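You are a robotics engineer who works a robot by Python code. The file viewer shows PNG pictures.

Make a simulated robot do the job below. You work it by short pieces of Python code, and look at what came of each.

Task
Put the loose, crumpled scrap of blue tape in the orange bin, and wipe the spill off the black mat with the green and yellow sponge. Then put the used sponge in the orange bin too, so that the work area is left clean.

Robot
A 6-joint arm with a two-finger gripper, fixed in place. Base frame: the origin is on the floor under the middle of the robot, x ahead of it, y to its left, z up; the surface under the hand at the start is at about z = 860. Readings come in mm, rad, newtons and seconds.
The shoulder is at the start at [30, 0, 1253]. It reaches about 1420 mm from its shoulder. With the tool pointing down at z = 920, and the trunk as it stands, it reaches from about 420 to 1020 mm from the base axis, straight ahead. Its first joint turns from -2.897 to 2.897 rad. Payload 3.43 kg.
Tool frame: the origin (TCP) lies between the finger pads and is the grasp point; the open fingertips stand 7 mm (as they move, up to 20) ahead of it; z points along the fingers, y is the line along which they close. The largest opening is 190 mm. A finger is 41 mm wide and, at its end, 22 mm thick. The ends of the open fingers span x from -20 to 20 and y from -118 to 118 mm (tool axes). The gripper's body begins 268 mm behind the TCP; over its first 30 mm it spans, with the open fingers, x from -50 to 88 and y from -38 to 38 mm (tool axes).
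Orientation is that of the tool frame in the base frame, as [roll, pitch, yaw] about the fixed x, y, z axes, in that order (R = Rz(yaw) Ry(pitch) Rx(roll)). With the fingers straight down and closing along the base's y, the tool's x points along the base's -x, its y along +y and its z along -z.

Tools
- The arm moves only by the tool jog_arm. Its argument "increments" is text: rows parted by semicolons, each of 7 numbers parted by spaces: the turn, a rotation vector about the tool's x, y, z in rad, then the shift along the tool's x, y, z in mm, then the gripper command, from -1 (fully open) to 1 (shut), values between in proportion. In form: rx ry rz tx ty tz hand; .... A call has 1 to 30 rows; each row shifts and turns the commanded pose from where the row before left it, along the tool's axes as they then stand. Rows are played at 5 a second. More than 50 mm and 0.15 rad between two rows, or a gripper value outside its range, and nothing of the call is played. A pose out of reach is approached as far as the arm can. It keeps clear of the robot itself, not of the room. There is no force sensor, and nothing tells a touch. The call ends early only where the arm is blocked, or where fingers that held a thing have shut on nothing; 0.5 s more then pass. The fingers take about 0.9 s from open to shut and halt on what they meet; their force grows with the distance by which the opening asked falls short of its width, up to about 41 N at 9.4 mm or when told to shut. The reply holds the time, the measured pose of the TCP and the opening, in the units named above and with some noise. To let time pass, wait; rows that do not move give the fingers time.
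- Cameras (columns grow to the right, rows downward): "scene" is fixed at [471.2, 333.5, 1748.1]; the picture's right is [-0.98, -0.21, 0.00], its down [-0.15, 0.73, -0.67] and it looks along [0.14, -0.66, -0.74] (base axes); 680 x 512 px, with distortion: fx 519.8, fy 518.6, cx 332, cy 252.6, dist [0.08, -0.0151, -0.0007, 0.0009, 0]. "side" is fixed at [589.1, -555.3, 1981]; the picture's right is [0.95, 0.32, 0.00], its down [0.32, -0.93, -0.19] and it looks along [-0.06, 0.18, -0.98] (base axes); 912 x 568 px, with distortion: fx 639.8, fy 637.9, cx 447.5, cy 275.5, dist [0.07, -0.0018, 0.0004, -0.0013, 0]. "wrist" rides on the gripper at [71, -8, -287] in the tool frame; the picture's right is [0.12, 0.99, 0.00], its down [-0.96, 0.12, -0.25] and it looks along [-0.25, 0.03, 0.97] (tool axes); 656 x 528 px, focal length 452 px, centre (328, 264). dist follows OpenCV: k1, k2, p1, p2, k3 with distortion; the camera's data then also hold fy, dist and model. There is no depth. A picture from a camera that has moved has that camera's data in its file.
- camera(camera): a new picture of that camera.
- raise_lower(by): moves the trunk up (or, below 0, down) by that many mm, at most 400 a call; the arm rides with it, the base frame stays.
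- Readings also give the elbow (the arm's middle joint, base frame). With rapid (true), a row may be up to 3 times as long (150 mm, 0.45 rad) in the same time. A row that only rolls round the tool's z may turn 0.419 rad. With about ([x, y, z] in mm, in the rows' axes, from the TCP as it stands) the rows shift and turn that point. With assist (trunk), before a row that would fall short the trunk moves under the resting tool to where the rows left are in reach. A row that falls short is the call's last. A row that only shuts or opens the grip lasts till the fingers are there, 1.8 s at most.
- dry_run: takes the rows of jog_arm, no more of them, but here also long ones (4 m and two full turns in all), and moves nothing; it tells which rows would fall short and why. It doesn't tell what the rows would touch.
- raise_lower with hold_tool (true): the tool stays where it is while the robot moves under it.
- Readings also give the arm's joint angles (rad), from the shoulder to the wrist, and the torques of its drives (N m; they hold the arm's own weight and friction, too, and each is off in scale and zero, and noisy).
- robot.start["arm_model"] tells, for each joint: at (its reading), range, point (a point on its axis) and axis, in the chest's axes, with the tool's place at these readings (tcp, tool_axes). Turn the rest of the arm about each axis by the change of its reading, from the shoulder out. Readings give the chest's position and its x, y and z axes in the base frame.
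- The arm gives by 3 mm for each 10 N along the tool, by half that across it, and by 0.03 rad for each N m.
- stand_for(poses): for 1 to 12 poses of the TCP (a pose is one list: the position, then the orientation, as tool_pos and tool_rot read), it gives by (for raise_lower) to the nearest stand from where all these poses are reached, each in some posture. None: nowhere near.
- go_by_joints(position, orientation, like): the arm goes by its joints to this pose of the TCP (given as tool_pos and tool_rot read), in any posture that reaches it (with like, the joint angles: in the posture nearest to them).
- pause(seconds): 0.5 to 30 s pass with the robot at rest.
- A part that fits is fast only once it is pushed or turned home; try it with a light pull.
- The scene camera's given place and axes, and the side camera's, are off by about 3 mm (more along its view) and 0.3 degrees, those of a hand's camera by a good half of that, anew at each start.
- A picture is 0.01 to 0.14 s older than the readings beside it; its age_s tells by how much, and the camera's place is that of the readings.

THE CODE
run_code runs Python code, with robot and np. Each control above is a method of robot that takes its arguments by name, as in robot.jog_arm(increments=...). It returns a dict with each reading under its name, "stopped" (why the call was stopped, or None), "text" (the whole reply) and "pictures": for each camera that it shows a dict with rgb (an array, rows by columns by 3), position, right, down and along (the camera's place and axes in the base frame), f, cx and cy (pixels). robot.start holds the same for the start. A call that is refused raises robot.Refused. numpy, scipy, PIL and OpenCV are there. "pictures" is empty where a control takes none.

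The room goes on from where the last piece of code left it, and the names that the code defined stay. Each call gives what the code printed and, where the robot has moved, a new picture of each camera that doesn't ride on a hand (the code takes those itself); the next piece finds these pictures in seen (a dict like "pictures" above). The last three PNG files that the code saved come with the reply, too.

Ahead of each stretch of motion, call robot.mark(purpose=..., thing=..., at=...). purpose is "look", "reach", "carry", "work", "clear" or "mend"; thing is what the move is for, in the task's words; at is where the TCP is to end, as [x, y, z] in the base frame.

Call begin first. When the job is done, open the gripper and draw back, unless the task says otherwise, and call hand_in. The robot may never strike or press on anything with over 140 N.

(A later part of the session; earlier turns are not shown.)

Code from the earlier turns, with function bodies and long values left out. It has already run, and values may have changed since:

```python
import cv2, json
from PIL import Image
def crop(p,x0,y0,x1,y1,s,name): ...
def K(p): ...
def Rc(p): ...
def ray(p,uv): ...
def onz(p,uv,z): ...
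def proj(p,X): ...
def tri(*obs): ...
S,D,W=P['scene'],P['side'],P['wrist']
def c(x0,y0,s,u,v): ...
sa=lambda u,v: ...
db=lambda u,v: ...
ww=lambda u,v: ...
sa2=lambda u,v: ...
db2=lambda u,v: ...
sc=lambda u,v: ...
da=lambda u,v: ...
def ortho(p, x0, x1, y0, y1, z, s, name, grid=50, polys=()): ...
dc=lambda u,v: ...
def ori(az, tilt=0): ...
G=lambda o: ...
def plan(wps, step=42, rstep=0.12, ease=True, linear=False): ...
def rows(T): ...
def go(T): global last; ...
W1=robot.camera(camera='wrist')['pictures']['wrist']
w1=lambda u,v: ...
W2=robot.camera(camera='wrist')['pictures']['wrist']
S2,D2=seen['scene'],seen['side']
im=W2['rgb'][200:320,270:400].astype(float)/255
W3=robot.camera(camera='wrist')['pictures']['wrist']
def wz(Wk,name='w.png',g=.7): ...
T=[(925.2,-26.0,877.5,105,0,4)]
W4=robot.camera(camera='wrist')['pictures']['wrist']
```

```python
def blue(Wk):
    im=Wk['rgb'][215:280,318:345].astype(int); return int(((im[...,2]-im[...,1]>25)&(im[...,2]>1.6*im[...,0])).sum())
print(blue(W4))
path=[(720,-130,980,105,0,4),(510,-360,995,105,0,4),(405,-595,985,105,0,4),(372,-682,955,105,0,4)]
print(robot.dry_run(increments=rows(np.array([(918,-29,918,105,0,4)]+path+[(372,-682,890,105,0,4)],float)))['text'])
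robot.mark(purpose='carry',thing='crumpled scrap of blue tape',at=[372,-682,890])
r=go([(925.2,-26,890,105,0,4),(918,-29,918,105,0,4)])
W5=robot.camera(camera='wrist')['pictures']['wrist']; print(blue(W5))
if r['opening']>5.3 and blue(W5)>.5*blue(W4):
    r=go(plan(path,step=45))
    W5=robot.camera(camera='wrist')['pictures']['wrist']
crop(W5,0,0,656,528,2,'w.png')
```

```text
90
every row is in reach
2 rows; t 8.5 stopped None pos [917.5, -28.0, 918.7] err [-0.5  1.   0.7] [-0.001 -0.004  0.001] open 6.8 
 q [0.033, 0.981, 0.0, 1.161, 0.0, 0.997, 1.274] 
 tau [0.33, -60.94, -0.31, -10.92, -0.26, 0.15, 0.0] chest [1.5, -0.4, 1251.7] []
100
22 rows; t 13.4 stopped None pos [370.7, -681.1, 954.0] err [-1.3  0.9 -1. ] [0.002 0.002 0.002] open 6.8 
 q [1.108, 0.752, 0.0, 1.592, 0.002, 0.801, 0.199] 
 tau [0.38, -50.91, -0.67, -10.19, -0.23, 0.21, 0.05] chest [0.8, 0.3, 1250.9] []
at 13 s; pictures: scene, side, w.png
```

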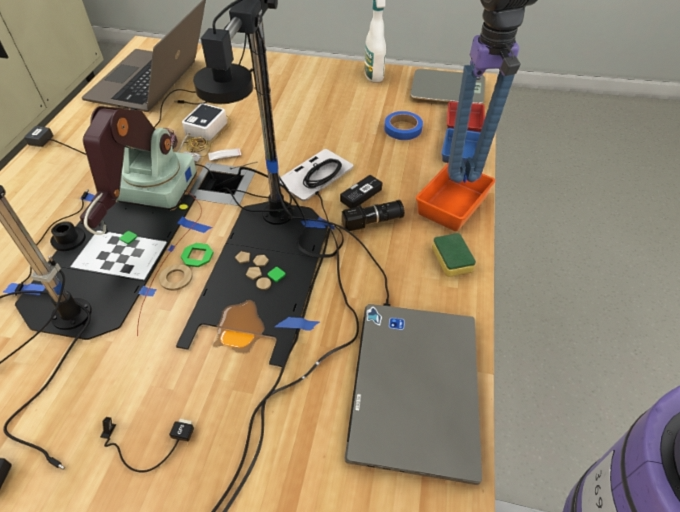

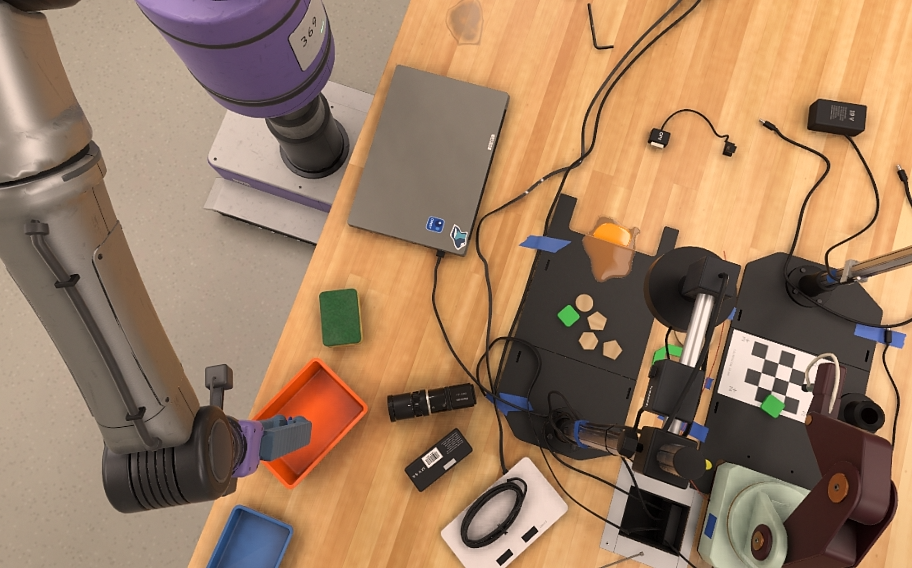

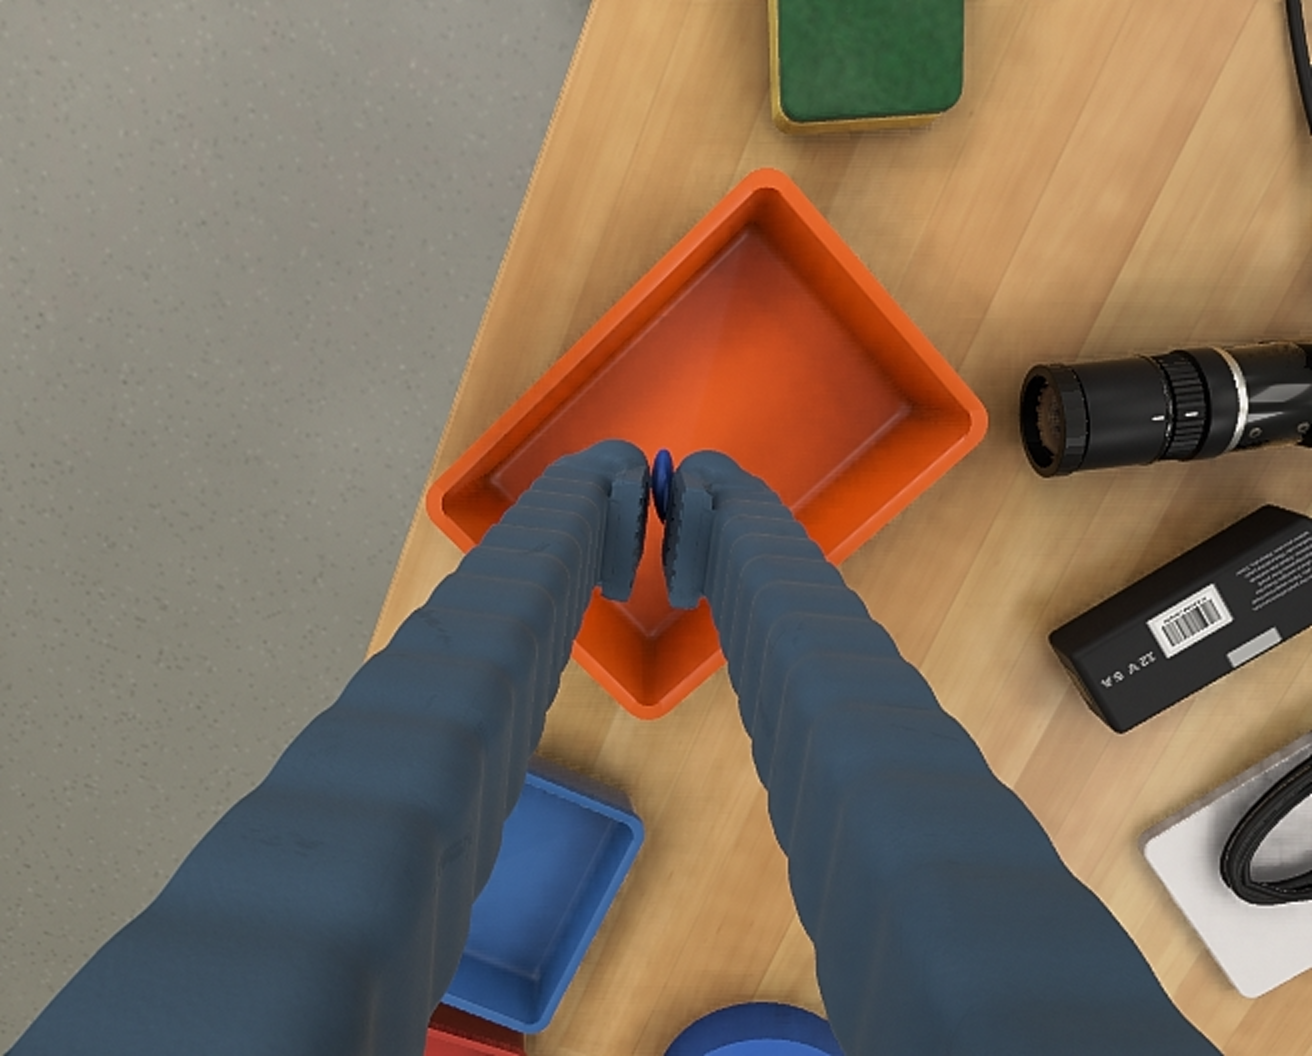

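```python
w5=lambda u,v:(W5,c(0,0,2,u,v))
rim=[tri(w5(765,186),da(480,455),sc(488,617)),tri(w5(973,422),da(717,695),sc(150,465)),tri(w5(648,708),da(353,1075),sc(413,186)),tri(w5(439,503),da(112,828),sc(745,322))]
flo=[tri(w5(752,228),da(510,494)),tri(w5(655,637),da(390,1022),sc(395,322)),tri(w5(490,481),da(188,818)),tri(w5(911,410),da(712,692))]
print(rim);print(flo)
q=np.array([a for a,b in rim]);print(q.mean(0),np.linalg.norm(q-np.roll(q,1,0),axis=1),np.degrees(np.arctan2(*(q-np.roll(q,1,0))[:,1::-1].T)))
f=np.array([onz(W5,w5(*uv)[1],864) for uv in [(752,228),(911,410),(655,637),(490,481)]]);print(f.round(),f.mean(0),np.linalg.norm(f-np.roll(f,1,0),axis=1))
print(tri(w5(782,124),da(518,386),sc(478,738)),tri(w5(962,110),da(710,365),sc(265,782)))
ims=[ortho(p,300,440,-560,-410,891,3.5,None,20) for p in (S,D,W5)]
Image.fromarray(np.hstack(ims)).save('c.png')
ortho(W5,270,500,-790,-540,918,4,'b.png',20)
```

```text
[(array([ 363.8, -568.3,  918.5]), [0.2, 1.1, 0.9]), (array([ 464.2, -614.5,  918.1]), [1.3, 1.6, 1.0]), (array([ 397.2, -759.9,  919.7]), [1.1, 1.2, 1.4]), (array([ 296. , -713.9,  918.6]), [1.7, 1.8, 2.4])]
[(array([ 368.5, -577.4,  867.8]), [0.5, 0.5]), (array([ 394.6, -748.8,  874.2]), [2.0, 1.6, 1.7]), (array([ 306. , -711.6,  866. ]), [0.6, 0.6]), (array([ 457.3, -618. ,  867.8]), [0.2, 0.2])]
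[ 380.3   -664.15   918.725] [160.61198585 110.52040536 160.10221735 111.16946523] [  65.03051895  -24.70996592 -114.7401462   155.55604522]
[[ 369. -576.  864.]
 [ 458. -618.  864.]
 [ 397. -751.  864.]
 [ 306. -712.  864.]] [ 382.57573077 -664.18502435  864.        ] [148.84108509  99.01077111 146.32065376  99.17187943]
(array([ 362.1, -543.2,  894.7]), [0.5, 1.6, 1.8]) (array([ 419.8, -515.3,  892.8]), [0.2, 2.1, 2.1])
at 13 s; pictures: c.png, b.png
```

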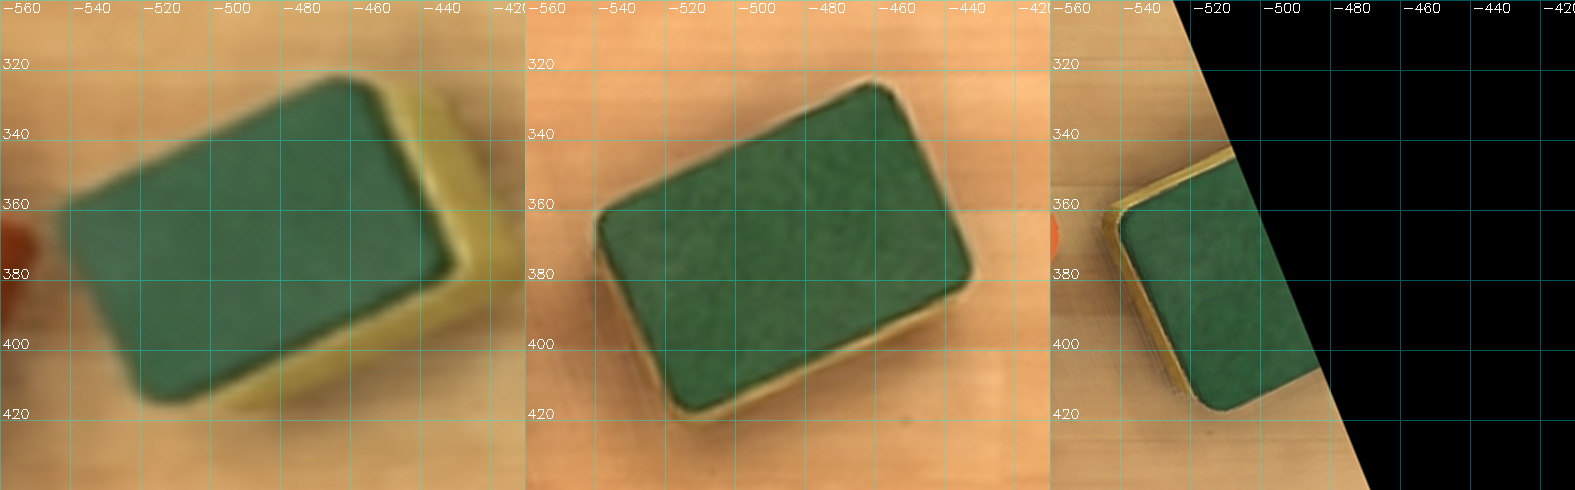

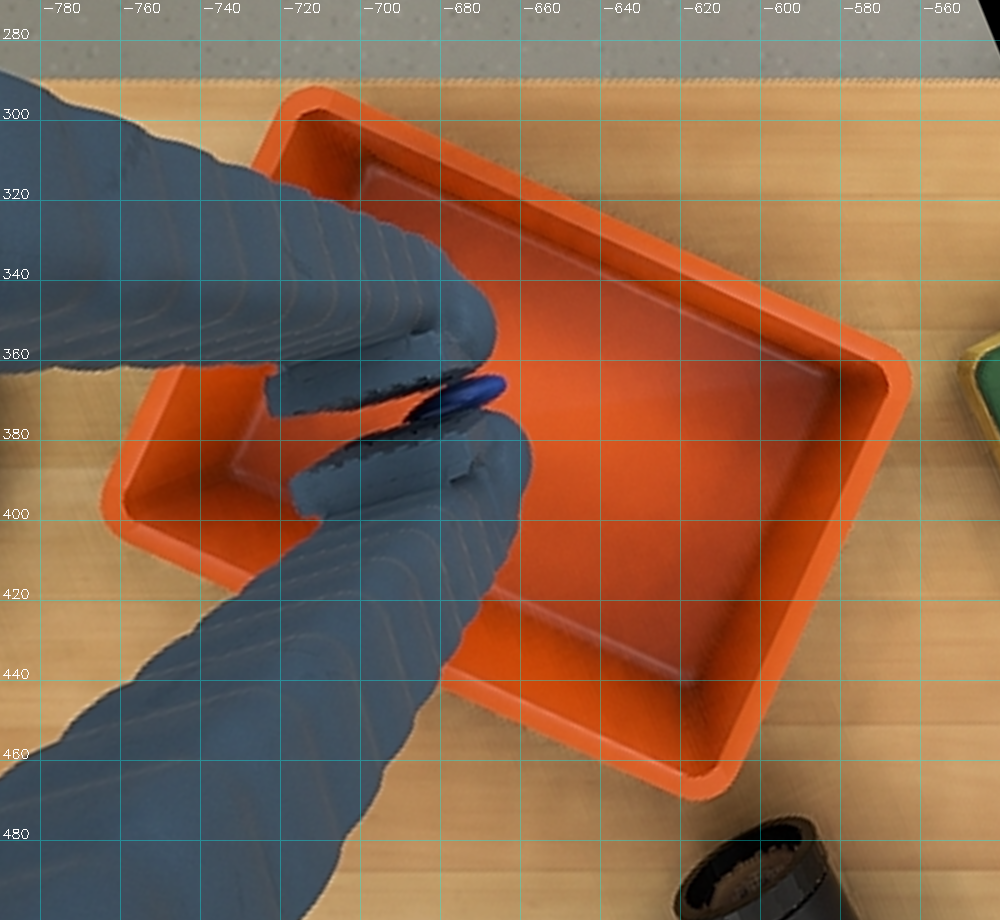

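```python
r=go([(372,-682,932,105,0,4),(372.5,-683,904,105,0,4),(372.5,-683,889,105,0,4),(372.5,-683,889,105,0,4),(372.5,-683,889,105,0,22)])
W6=robot.camera(camera='wrist')['pictures']['wrist']; wz(W6,'a.png')
robot.mark(purpose='reach',thing='green and yellow sponge',at=[370,-486,887])
T=plan([(372.5,-681,935,105,0,22),(372,-655,968,107,2,30),(371,-560,978,112,8,80),(369,-490,945,115,11,96),(370,-485.5,887,115,11,96)],step=40)
print(T.round())
r=go(T)
W7=robot.camera(camera='wrist')['pictures']['wrist']
crop(W7,0,0,656,528,2,'w.png')
```

```text
5 rows; t 14.8 stopped None pos [370.4, -682.3, 888.3] err [-2.1  0.7 -0.7] [0.006 0.002 0.001] open 21.9 
 q [1.107, 0.831, 0.0, 1.606, 0.0, 0.709, 0.202] 
 tau [0.64, -52.57, -0.54, -9.25, -0.24, 0.18, -0.01] chest [0.8, 0.3, 1250.9] []
[[ 372. -683.  906.  105.    0.   22.]
 [ 372. -680.  939.  105.    0.   22.]
 [ 372. -655.  968.  107.    2.   30.]
 [ 372. -617.  975.  109.    5.   50.]
 [ 371. -578.  978.  111.    7.   72.]
 [ 371. -540.  975.  113.    9.   86.]
 [ 369. -504.  960.  114.   11.   94.]
 [ 369. -487.  928.  115.   11.   96.]
 [ 370. -486.  901.  115.   11.   96.]
 [ 370. -486.  887.  115.   11.   96.]]
10 rows; t 17.2 stopped None pos [369.9, -486.6, 887.3] err [-0.1 -1.1  0.3] [ 0.001 -0.003  0.004] open 96.2 
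 q [0.939, 0.595, 0.0, 2.278, -0.398, 0.086, 0.588] 
 tau [1.09, -38.73, -0.71, -4.96, -0.19, -0.1, -0.13] chest [0.8, 0.4, 1250.9] []
at 17 s; pictures: scene, side, a.png, w.png
```

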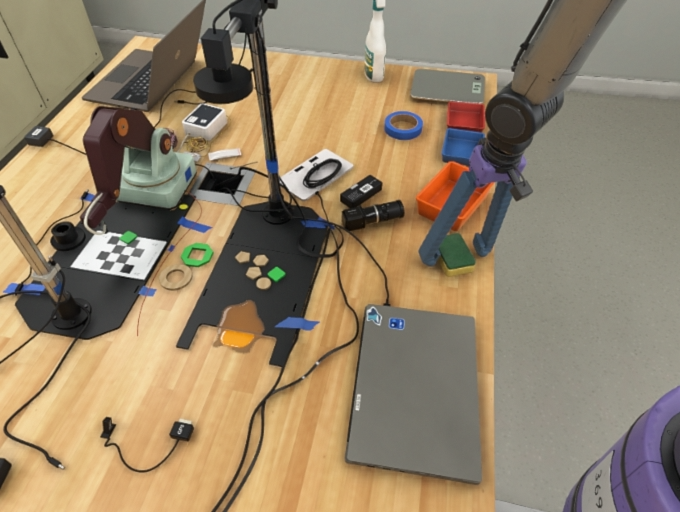

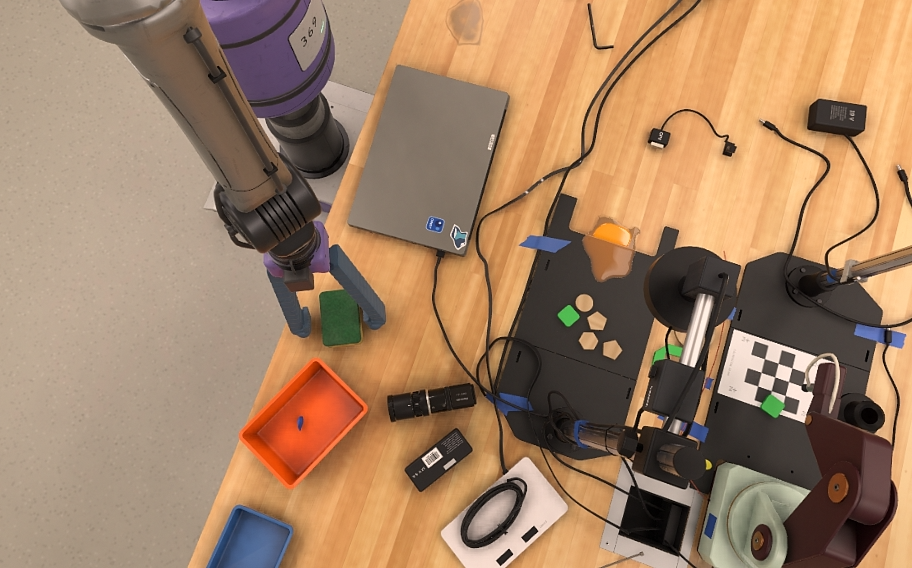

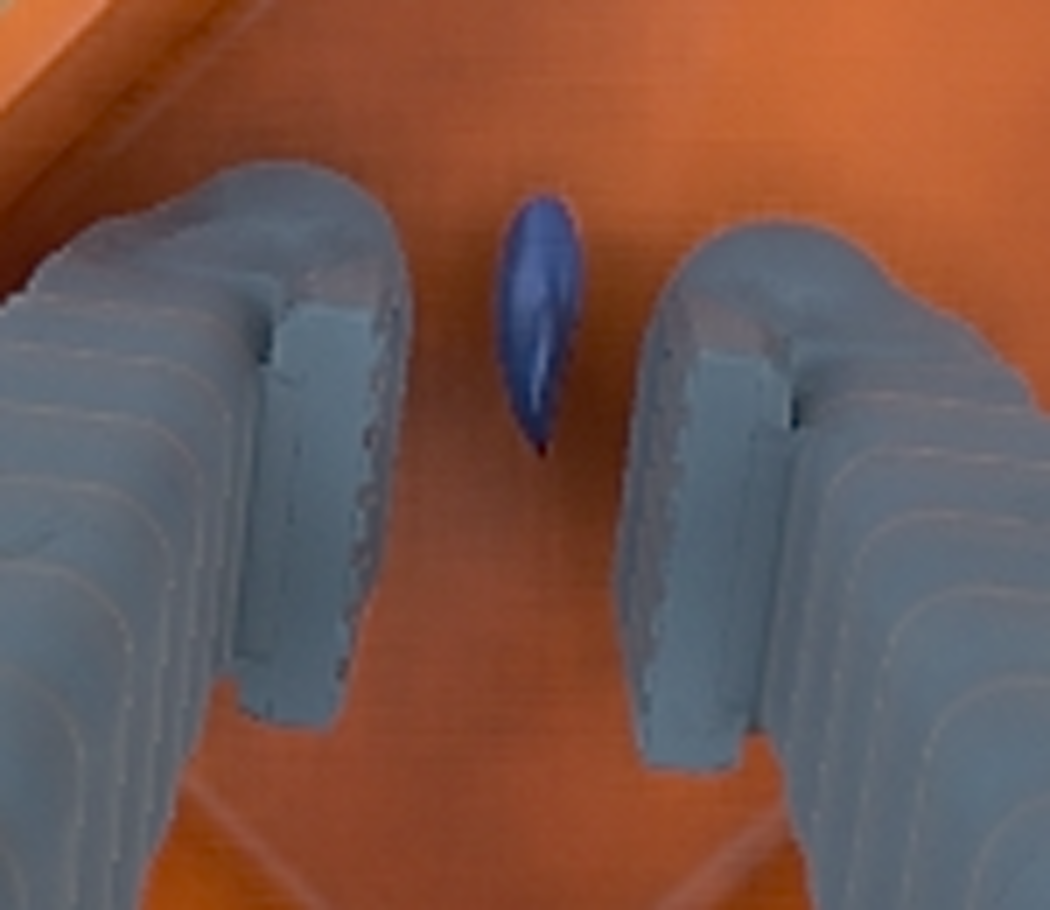

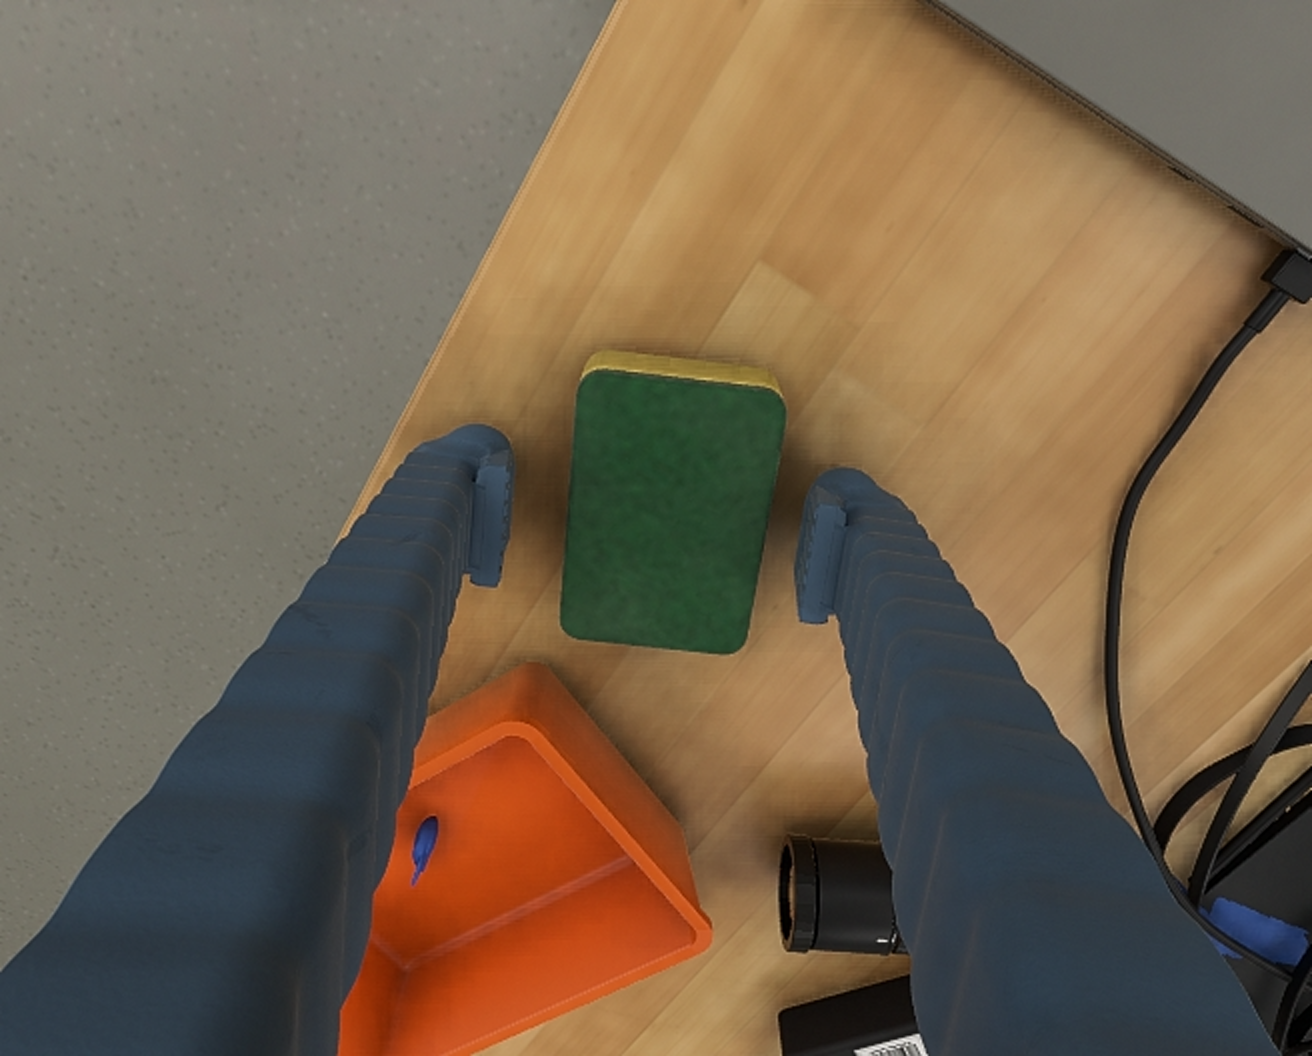

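```python
def sponge_pose(Wk,z):
    im=Wk['rgb'].astype(int); m=((im[...,1]>im[...,0]+12)&(im[...,1]>im[...,2]+8)).astype('u1')
    m=cv2.morphologyEx(m,cv2.MORPH_CLOSE,np.ones((3,3)))
    cs,_=cv2.findContours(m,cv2.RETR_EXTERNAL,cv2.CHAIN_APPROX_NONE); cn=max(cs,key=cv2.contourArea)[:,0]
    pts=np.array([onz(Wk,uv,z)[:2] for uv in cn.astype(float)],'f4'); return cv2.minAreaRect(pts)
rc=sponge_pose(W7,891);print(rc)
r=go([(372,-484.3,887,115,11,76),(372,-484.3,887,115,11,55)])
W8=robot.camera(camera='wrist')['pictures']['wrist']; print(sponge_pose(W8,891))
crop(W8,200,150,460,370,4,'w.png')
crop(robot.camera(camera='scene')['pictures']['scene'],405,205,505,295,10,'a.png')
```

```text
((369.57489013671875, -483.7117004394531), (63.621009826660156, 94.06249237060547), 25.52538299560547)
2 rows; t 18.7 stopped None pos [371.1, -485.0, 888.0] err [-0.9 -0.7  1. ] [ 0.001 -0.003  0.003] open 56.0 
 q [0.934, 0.597, 0.0, 2.276, -0.403, 0.087, 0.599] 
 tau [0.59, -38.37, -0.41, -4.88, -0.21, 0.16, -0.04] chest [0.8, 0.3, 1250.9] []
((370.66986083984375, -484.65179443359375), (62.73420715332031, 95.23759460449219), 25.7476863861084)
at 19 s; pictures: scene, side, w.png, a.png
```

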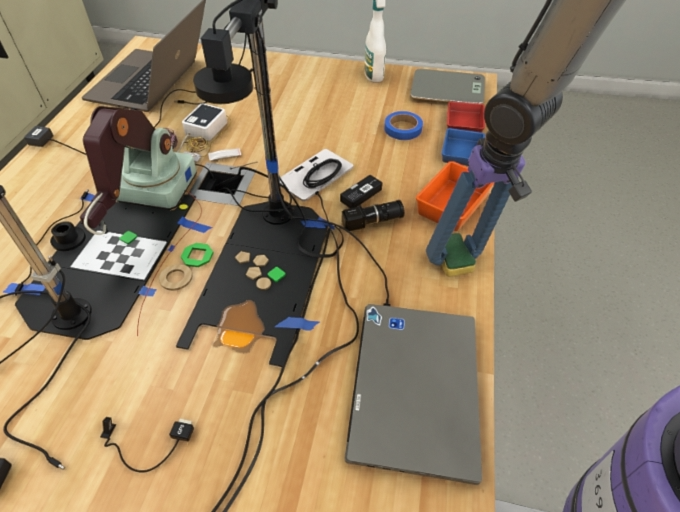

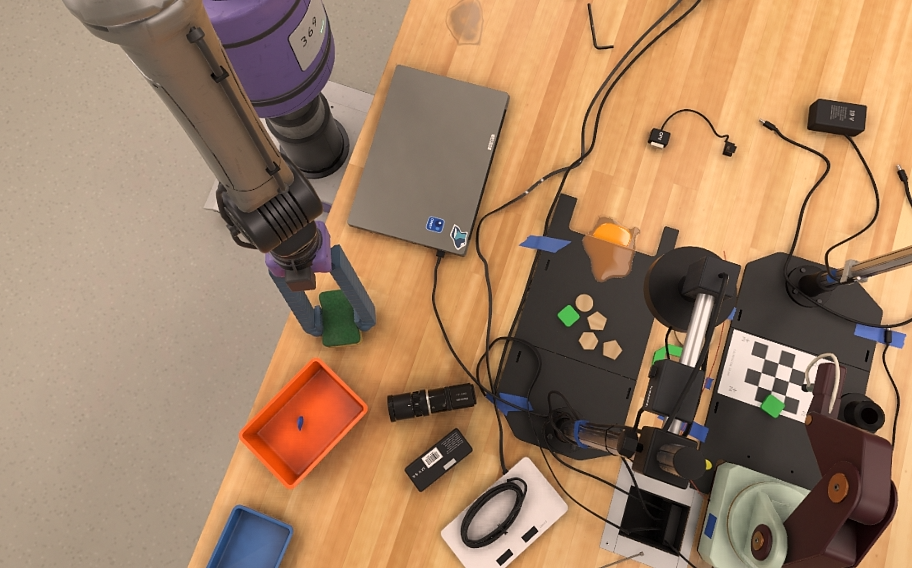

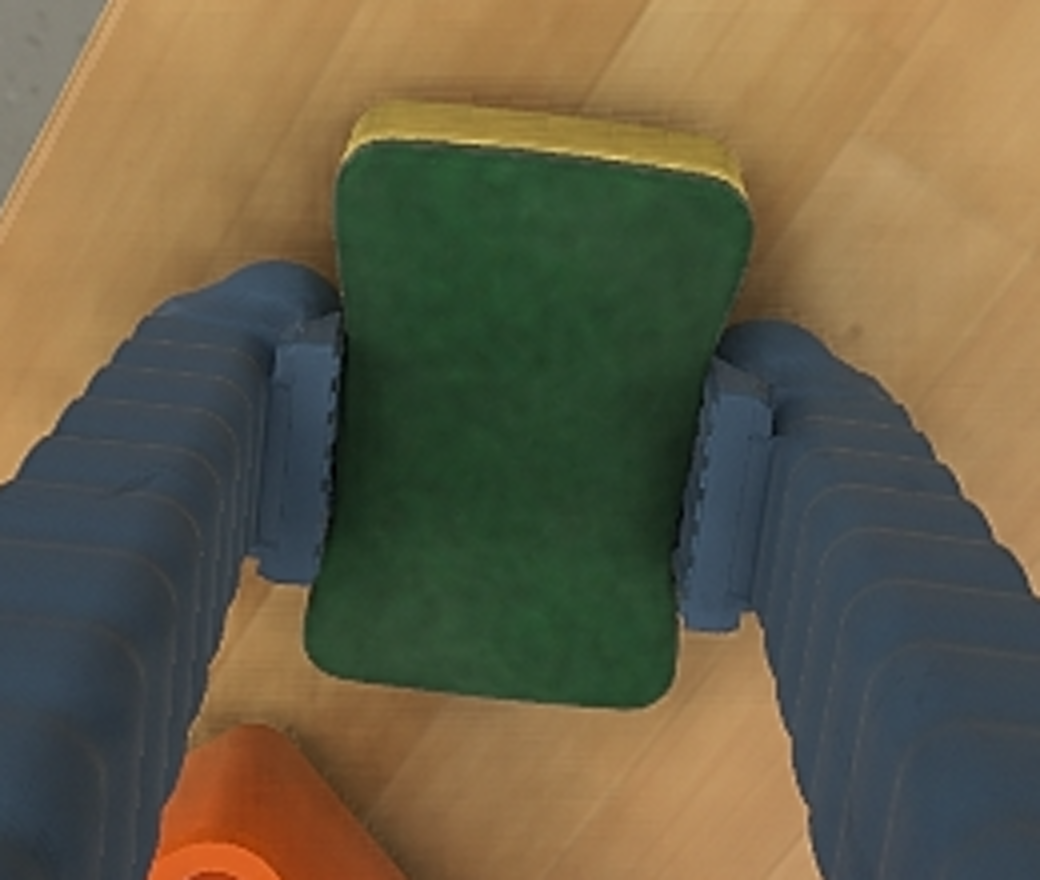

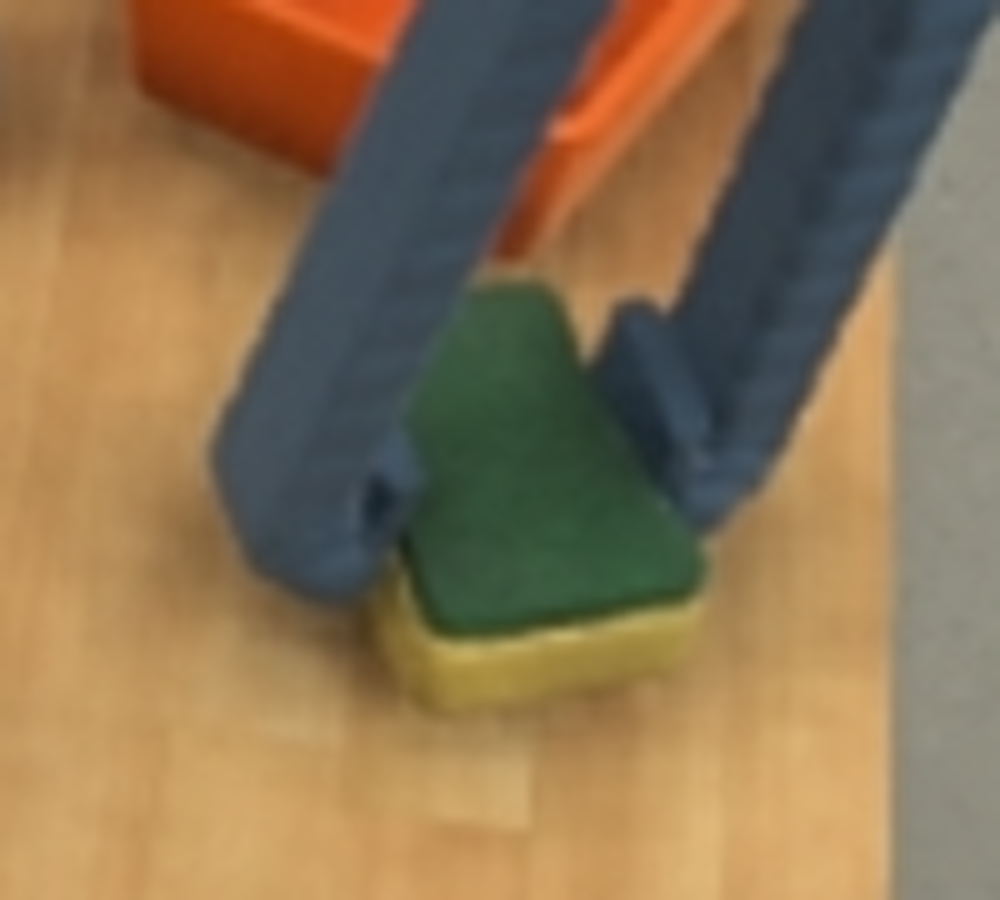

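```python
r=go([(372,-484.3,887,115,11,41)])
W9=robot.camera(camera='wrist')['pictures']['wrist']; print(sponge_pose(W9,891))
crop(W9,200,150,460,370,4,'w.png')
crop(robot.camera(camera='scene')['pictures']['scene'],405,205,505,295,10,'a.png')
Tc=plan([(392,-474,925,113,11,41),(480,-400,955,107,11,41),(680,-275,950,95,11,41),(796,-245,912,90,11,41)],step=42)
print(robot.dry_run(increments=rows(Tc))['text'])
```

```text
1 rows; t 19.5 stopped None pos [372.5, -484.5, 888.6] err [ 0.5 -0.2  1.6] [ 0.001 -0.003  0.004] open 43.4 
 q [0.932, 0.595, 0.0, 2.276, -0.405, 0.089, 0.6] 
 tau [0.54, -37.26, -0.61, -4.39, -0.2, -0.03, -0.01] chest [0.6, 0.5, 1250.9] []
((371.5763244628906, -484.52801513671875), (61.366573333740234, 97.1108169555664), 25.83437156677246)
every row is in reach
at 20 s; pictures: scene, side, w.png, a.png
```

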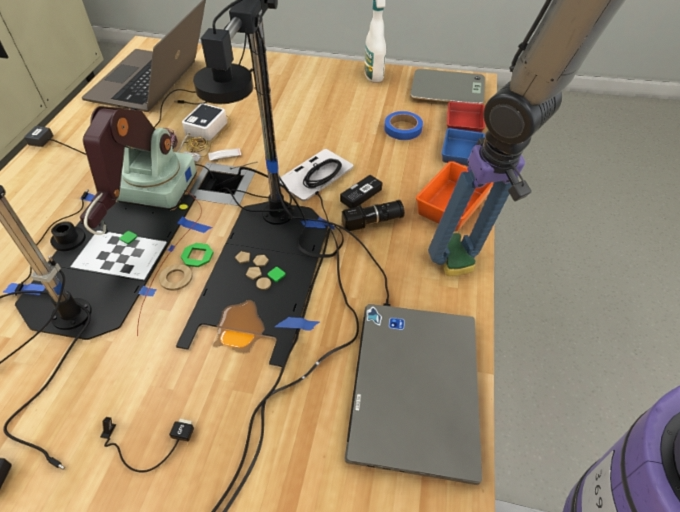

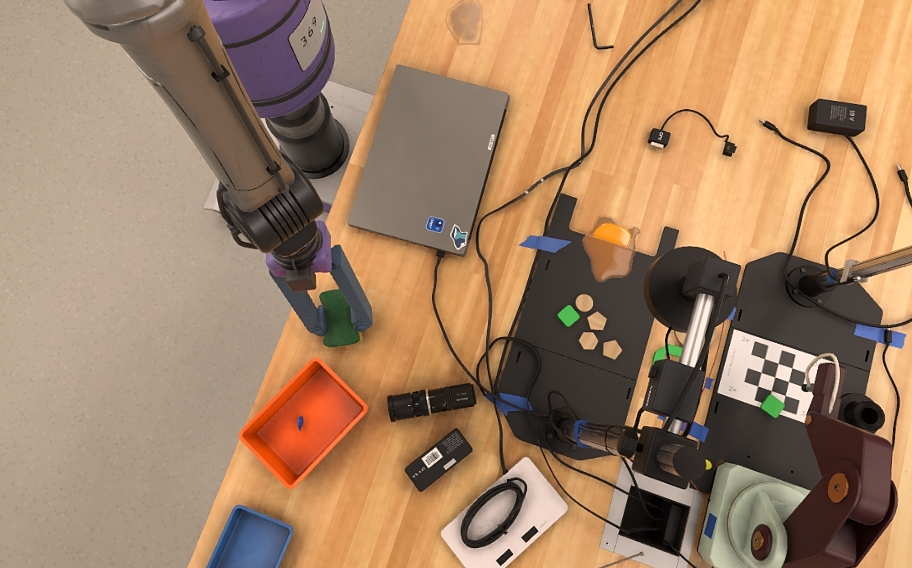

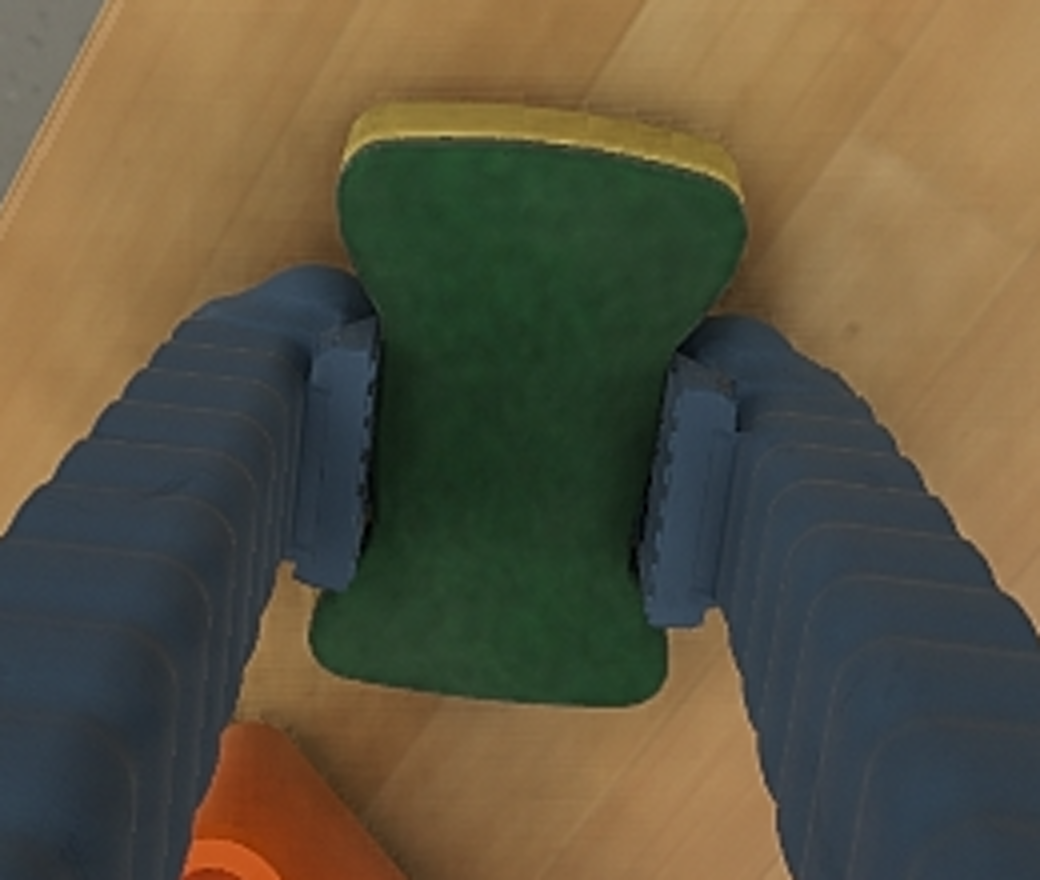

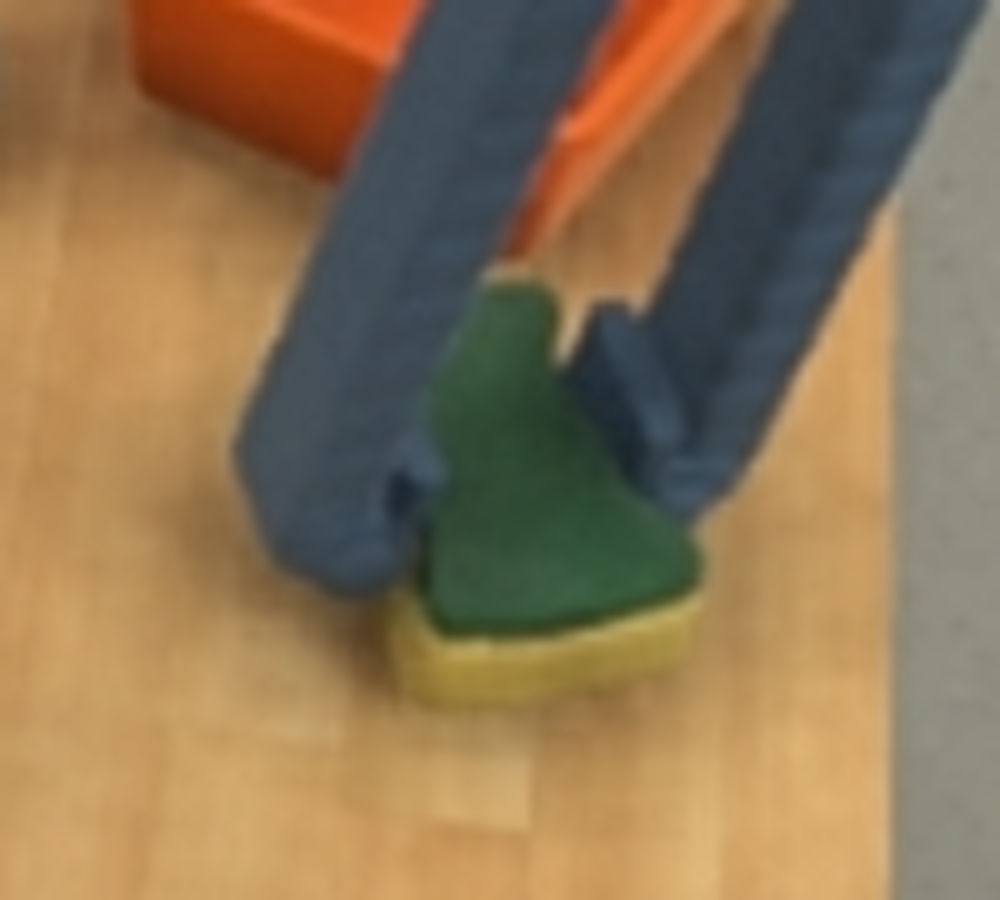

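```python
robot.mark(purpose='carry',thing='green and yellow sponge',at=[838,-243,905])
Tc=plan([(390,-474,925,113,11,41),(480,-400,955,107,11,41),(680,-275,950,96,11,41),(810,-244,928,90,11,41),(838,-243,905,90,11,41)],step=44)
r=go(Tc)
W10=robot.camera(camera='wrist')['pictures']['wrist']
crop(W10,0,0,656,528,2,'w.png')
```

```text
15 rows; t 23.3 stopped None pos [838.7, -242.6, 907.1] err [0.7 0.4 2.1] [ 0.004 -0.008 -0.   ] open 43.1 
 q [0.202, 0.897, 0.0, 1.41, -0.257, 0.803, 1.545] 
 tau [0.38, -55.41, -0.73, -10.4, -0.35, 0.2, -0.13] chest [1.5, 0.4, 1252.9] []
at 23 s; pictures: scene, side, w.png
```

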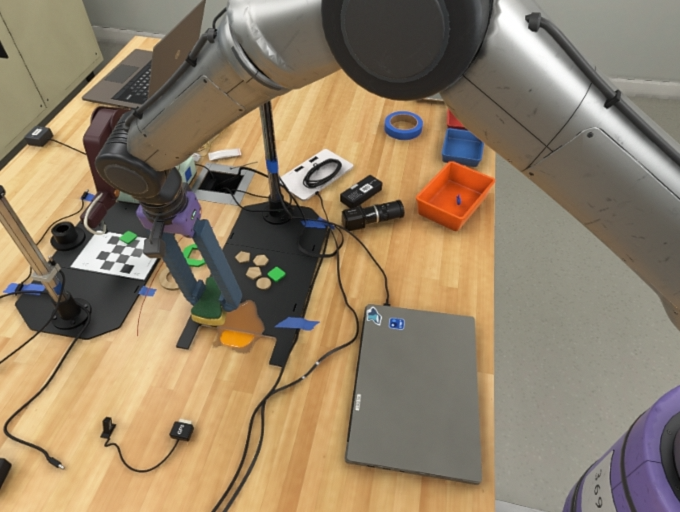

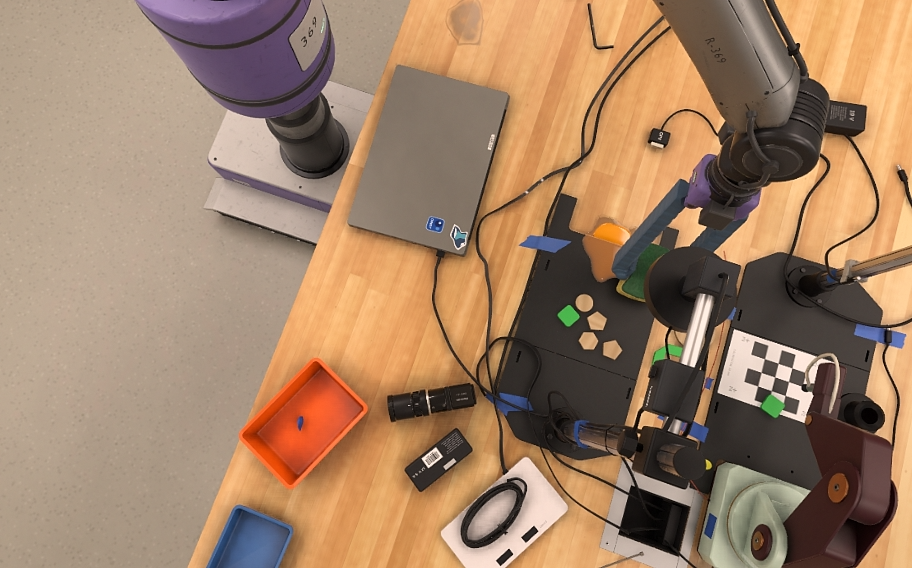

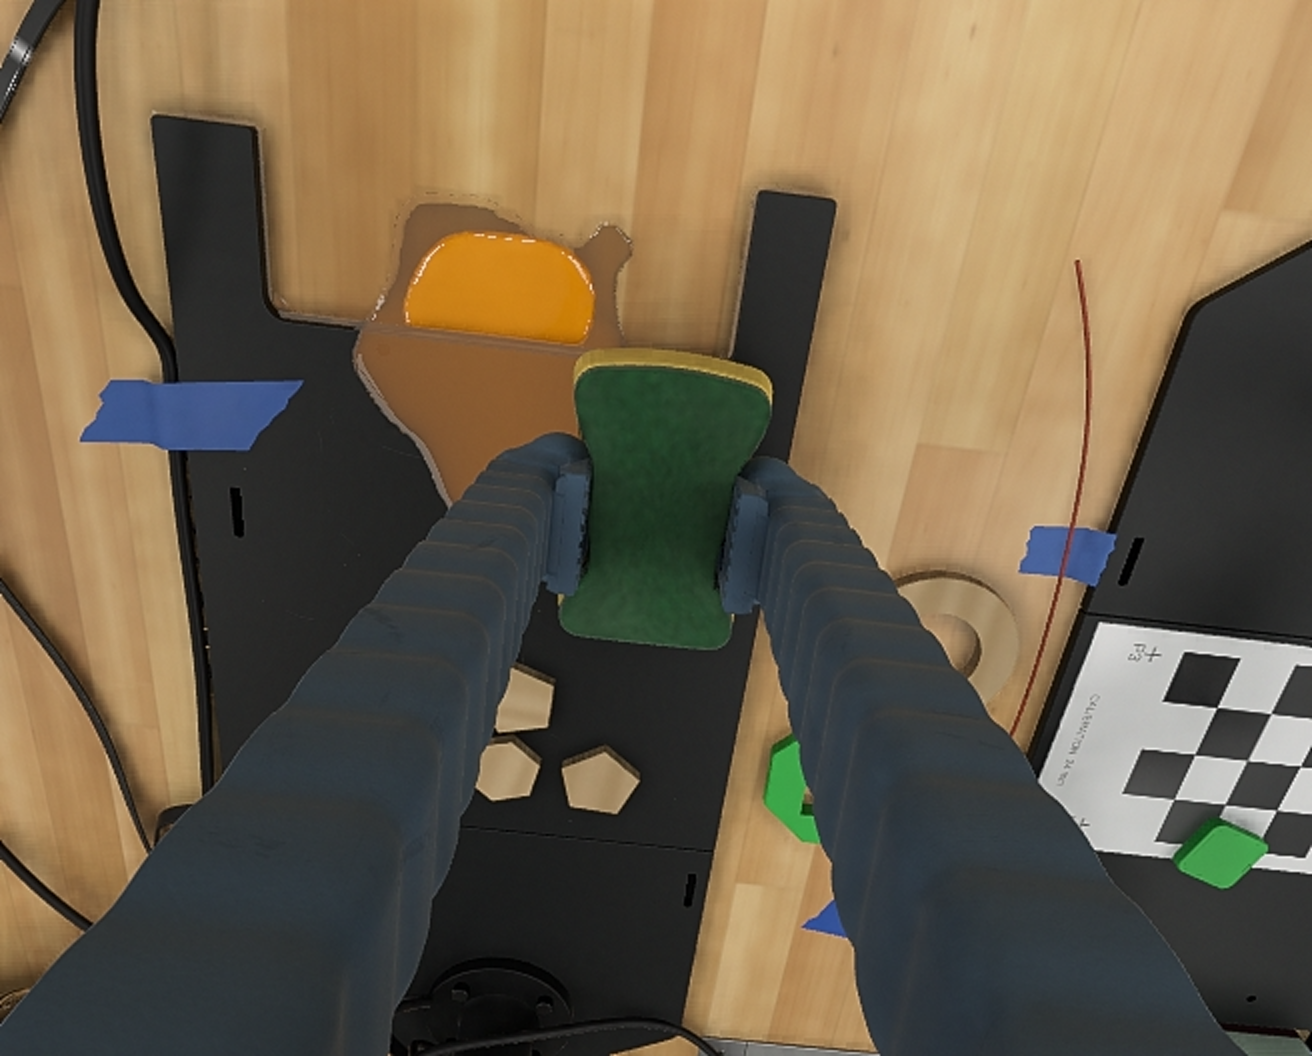

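```python
w10=lambda u,v:(W10,c(0,0,2,u,v))
print('mat',tri(w10(836,202),ww(794,722),sa(346,507)),tri(w10(303,381),ww(707,454),sa(739,429)),tri(w10(303,381),ww(707,454)))
def line(a,b,step):
    a=np.array(a,float);b=np.array(b,float);n=max(1,int(np.ceil(np.linalg.norm((b-a)[:3])/step)))
    return [a+(b-a)*(i+1)/n for i in range(n)]
def wp(x,y,z,az=90,t=11): return (x,y,z,az,t,41)
robot.mark(purpose='work',thing='spill on the black mat',at=[735,-243,890])
T=[wp(838,-243,895),wp(836,-243,889)]+line(wp(836,-243,889),wp(735,-243,889),10)
r=go(T)
def look(z=866):
    global Wn,Sn,Dn
    Wn=robot.camera(camera='wrist')['pictures']['wrist'];Sn=robot.camera(camera='scene')['pictures']['scene'];Dn=robot.camera(camera='side')['pictures']['side']
    crop(Wn,130,60,530,400,3,'w.png')
    Image.fromarray(np.hstack([ortho(p,660,900,-350,-110,z,3,None,0) for p in (Sn,Dn)])).save('c.png')
look()
```

```text
mat (array([ 883. , -141.4,  868. ]), [2.3, 1.7, 1.4]) (array([ 709.2, -222.9,  868.1]), [1.3, 1.3, 1.4]) (array([ 710.1, -222.7,  871.1]), [0.6, 0.6])
13 rows; t 26.4 stopped None pos [735.7, -240.6, 891.6] err [0.7 2.4 2.6] [ 0.002 -0.006  0.001] open 43.8 
 q [0.229, 0.784, 0.0, 1.735, -0.332, 0.597, 1.616] 
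 tau [1.91, -45.47, -0.31, -5.53, -0.15, 1.46, -0.05] chest [1.4, 0.4, 1252.9] []
at 26 s; pictures: scene, side, w.png, c.png
```

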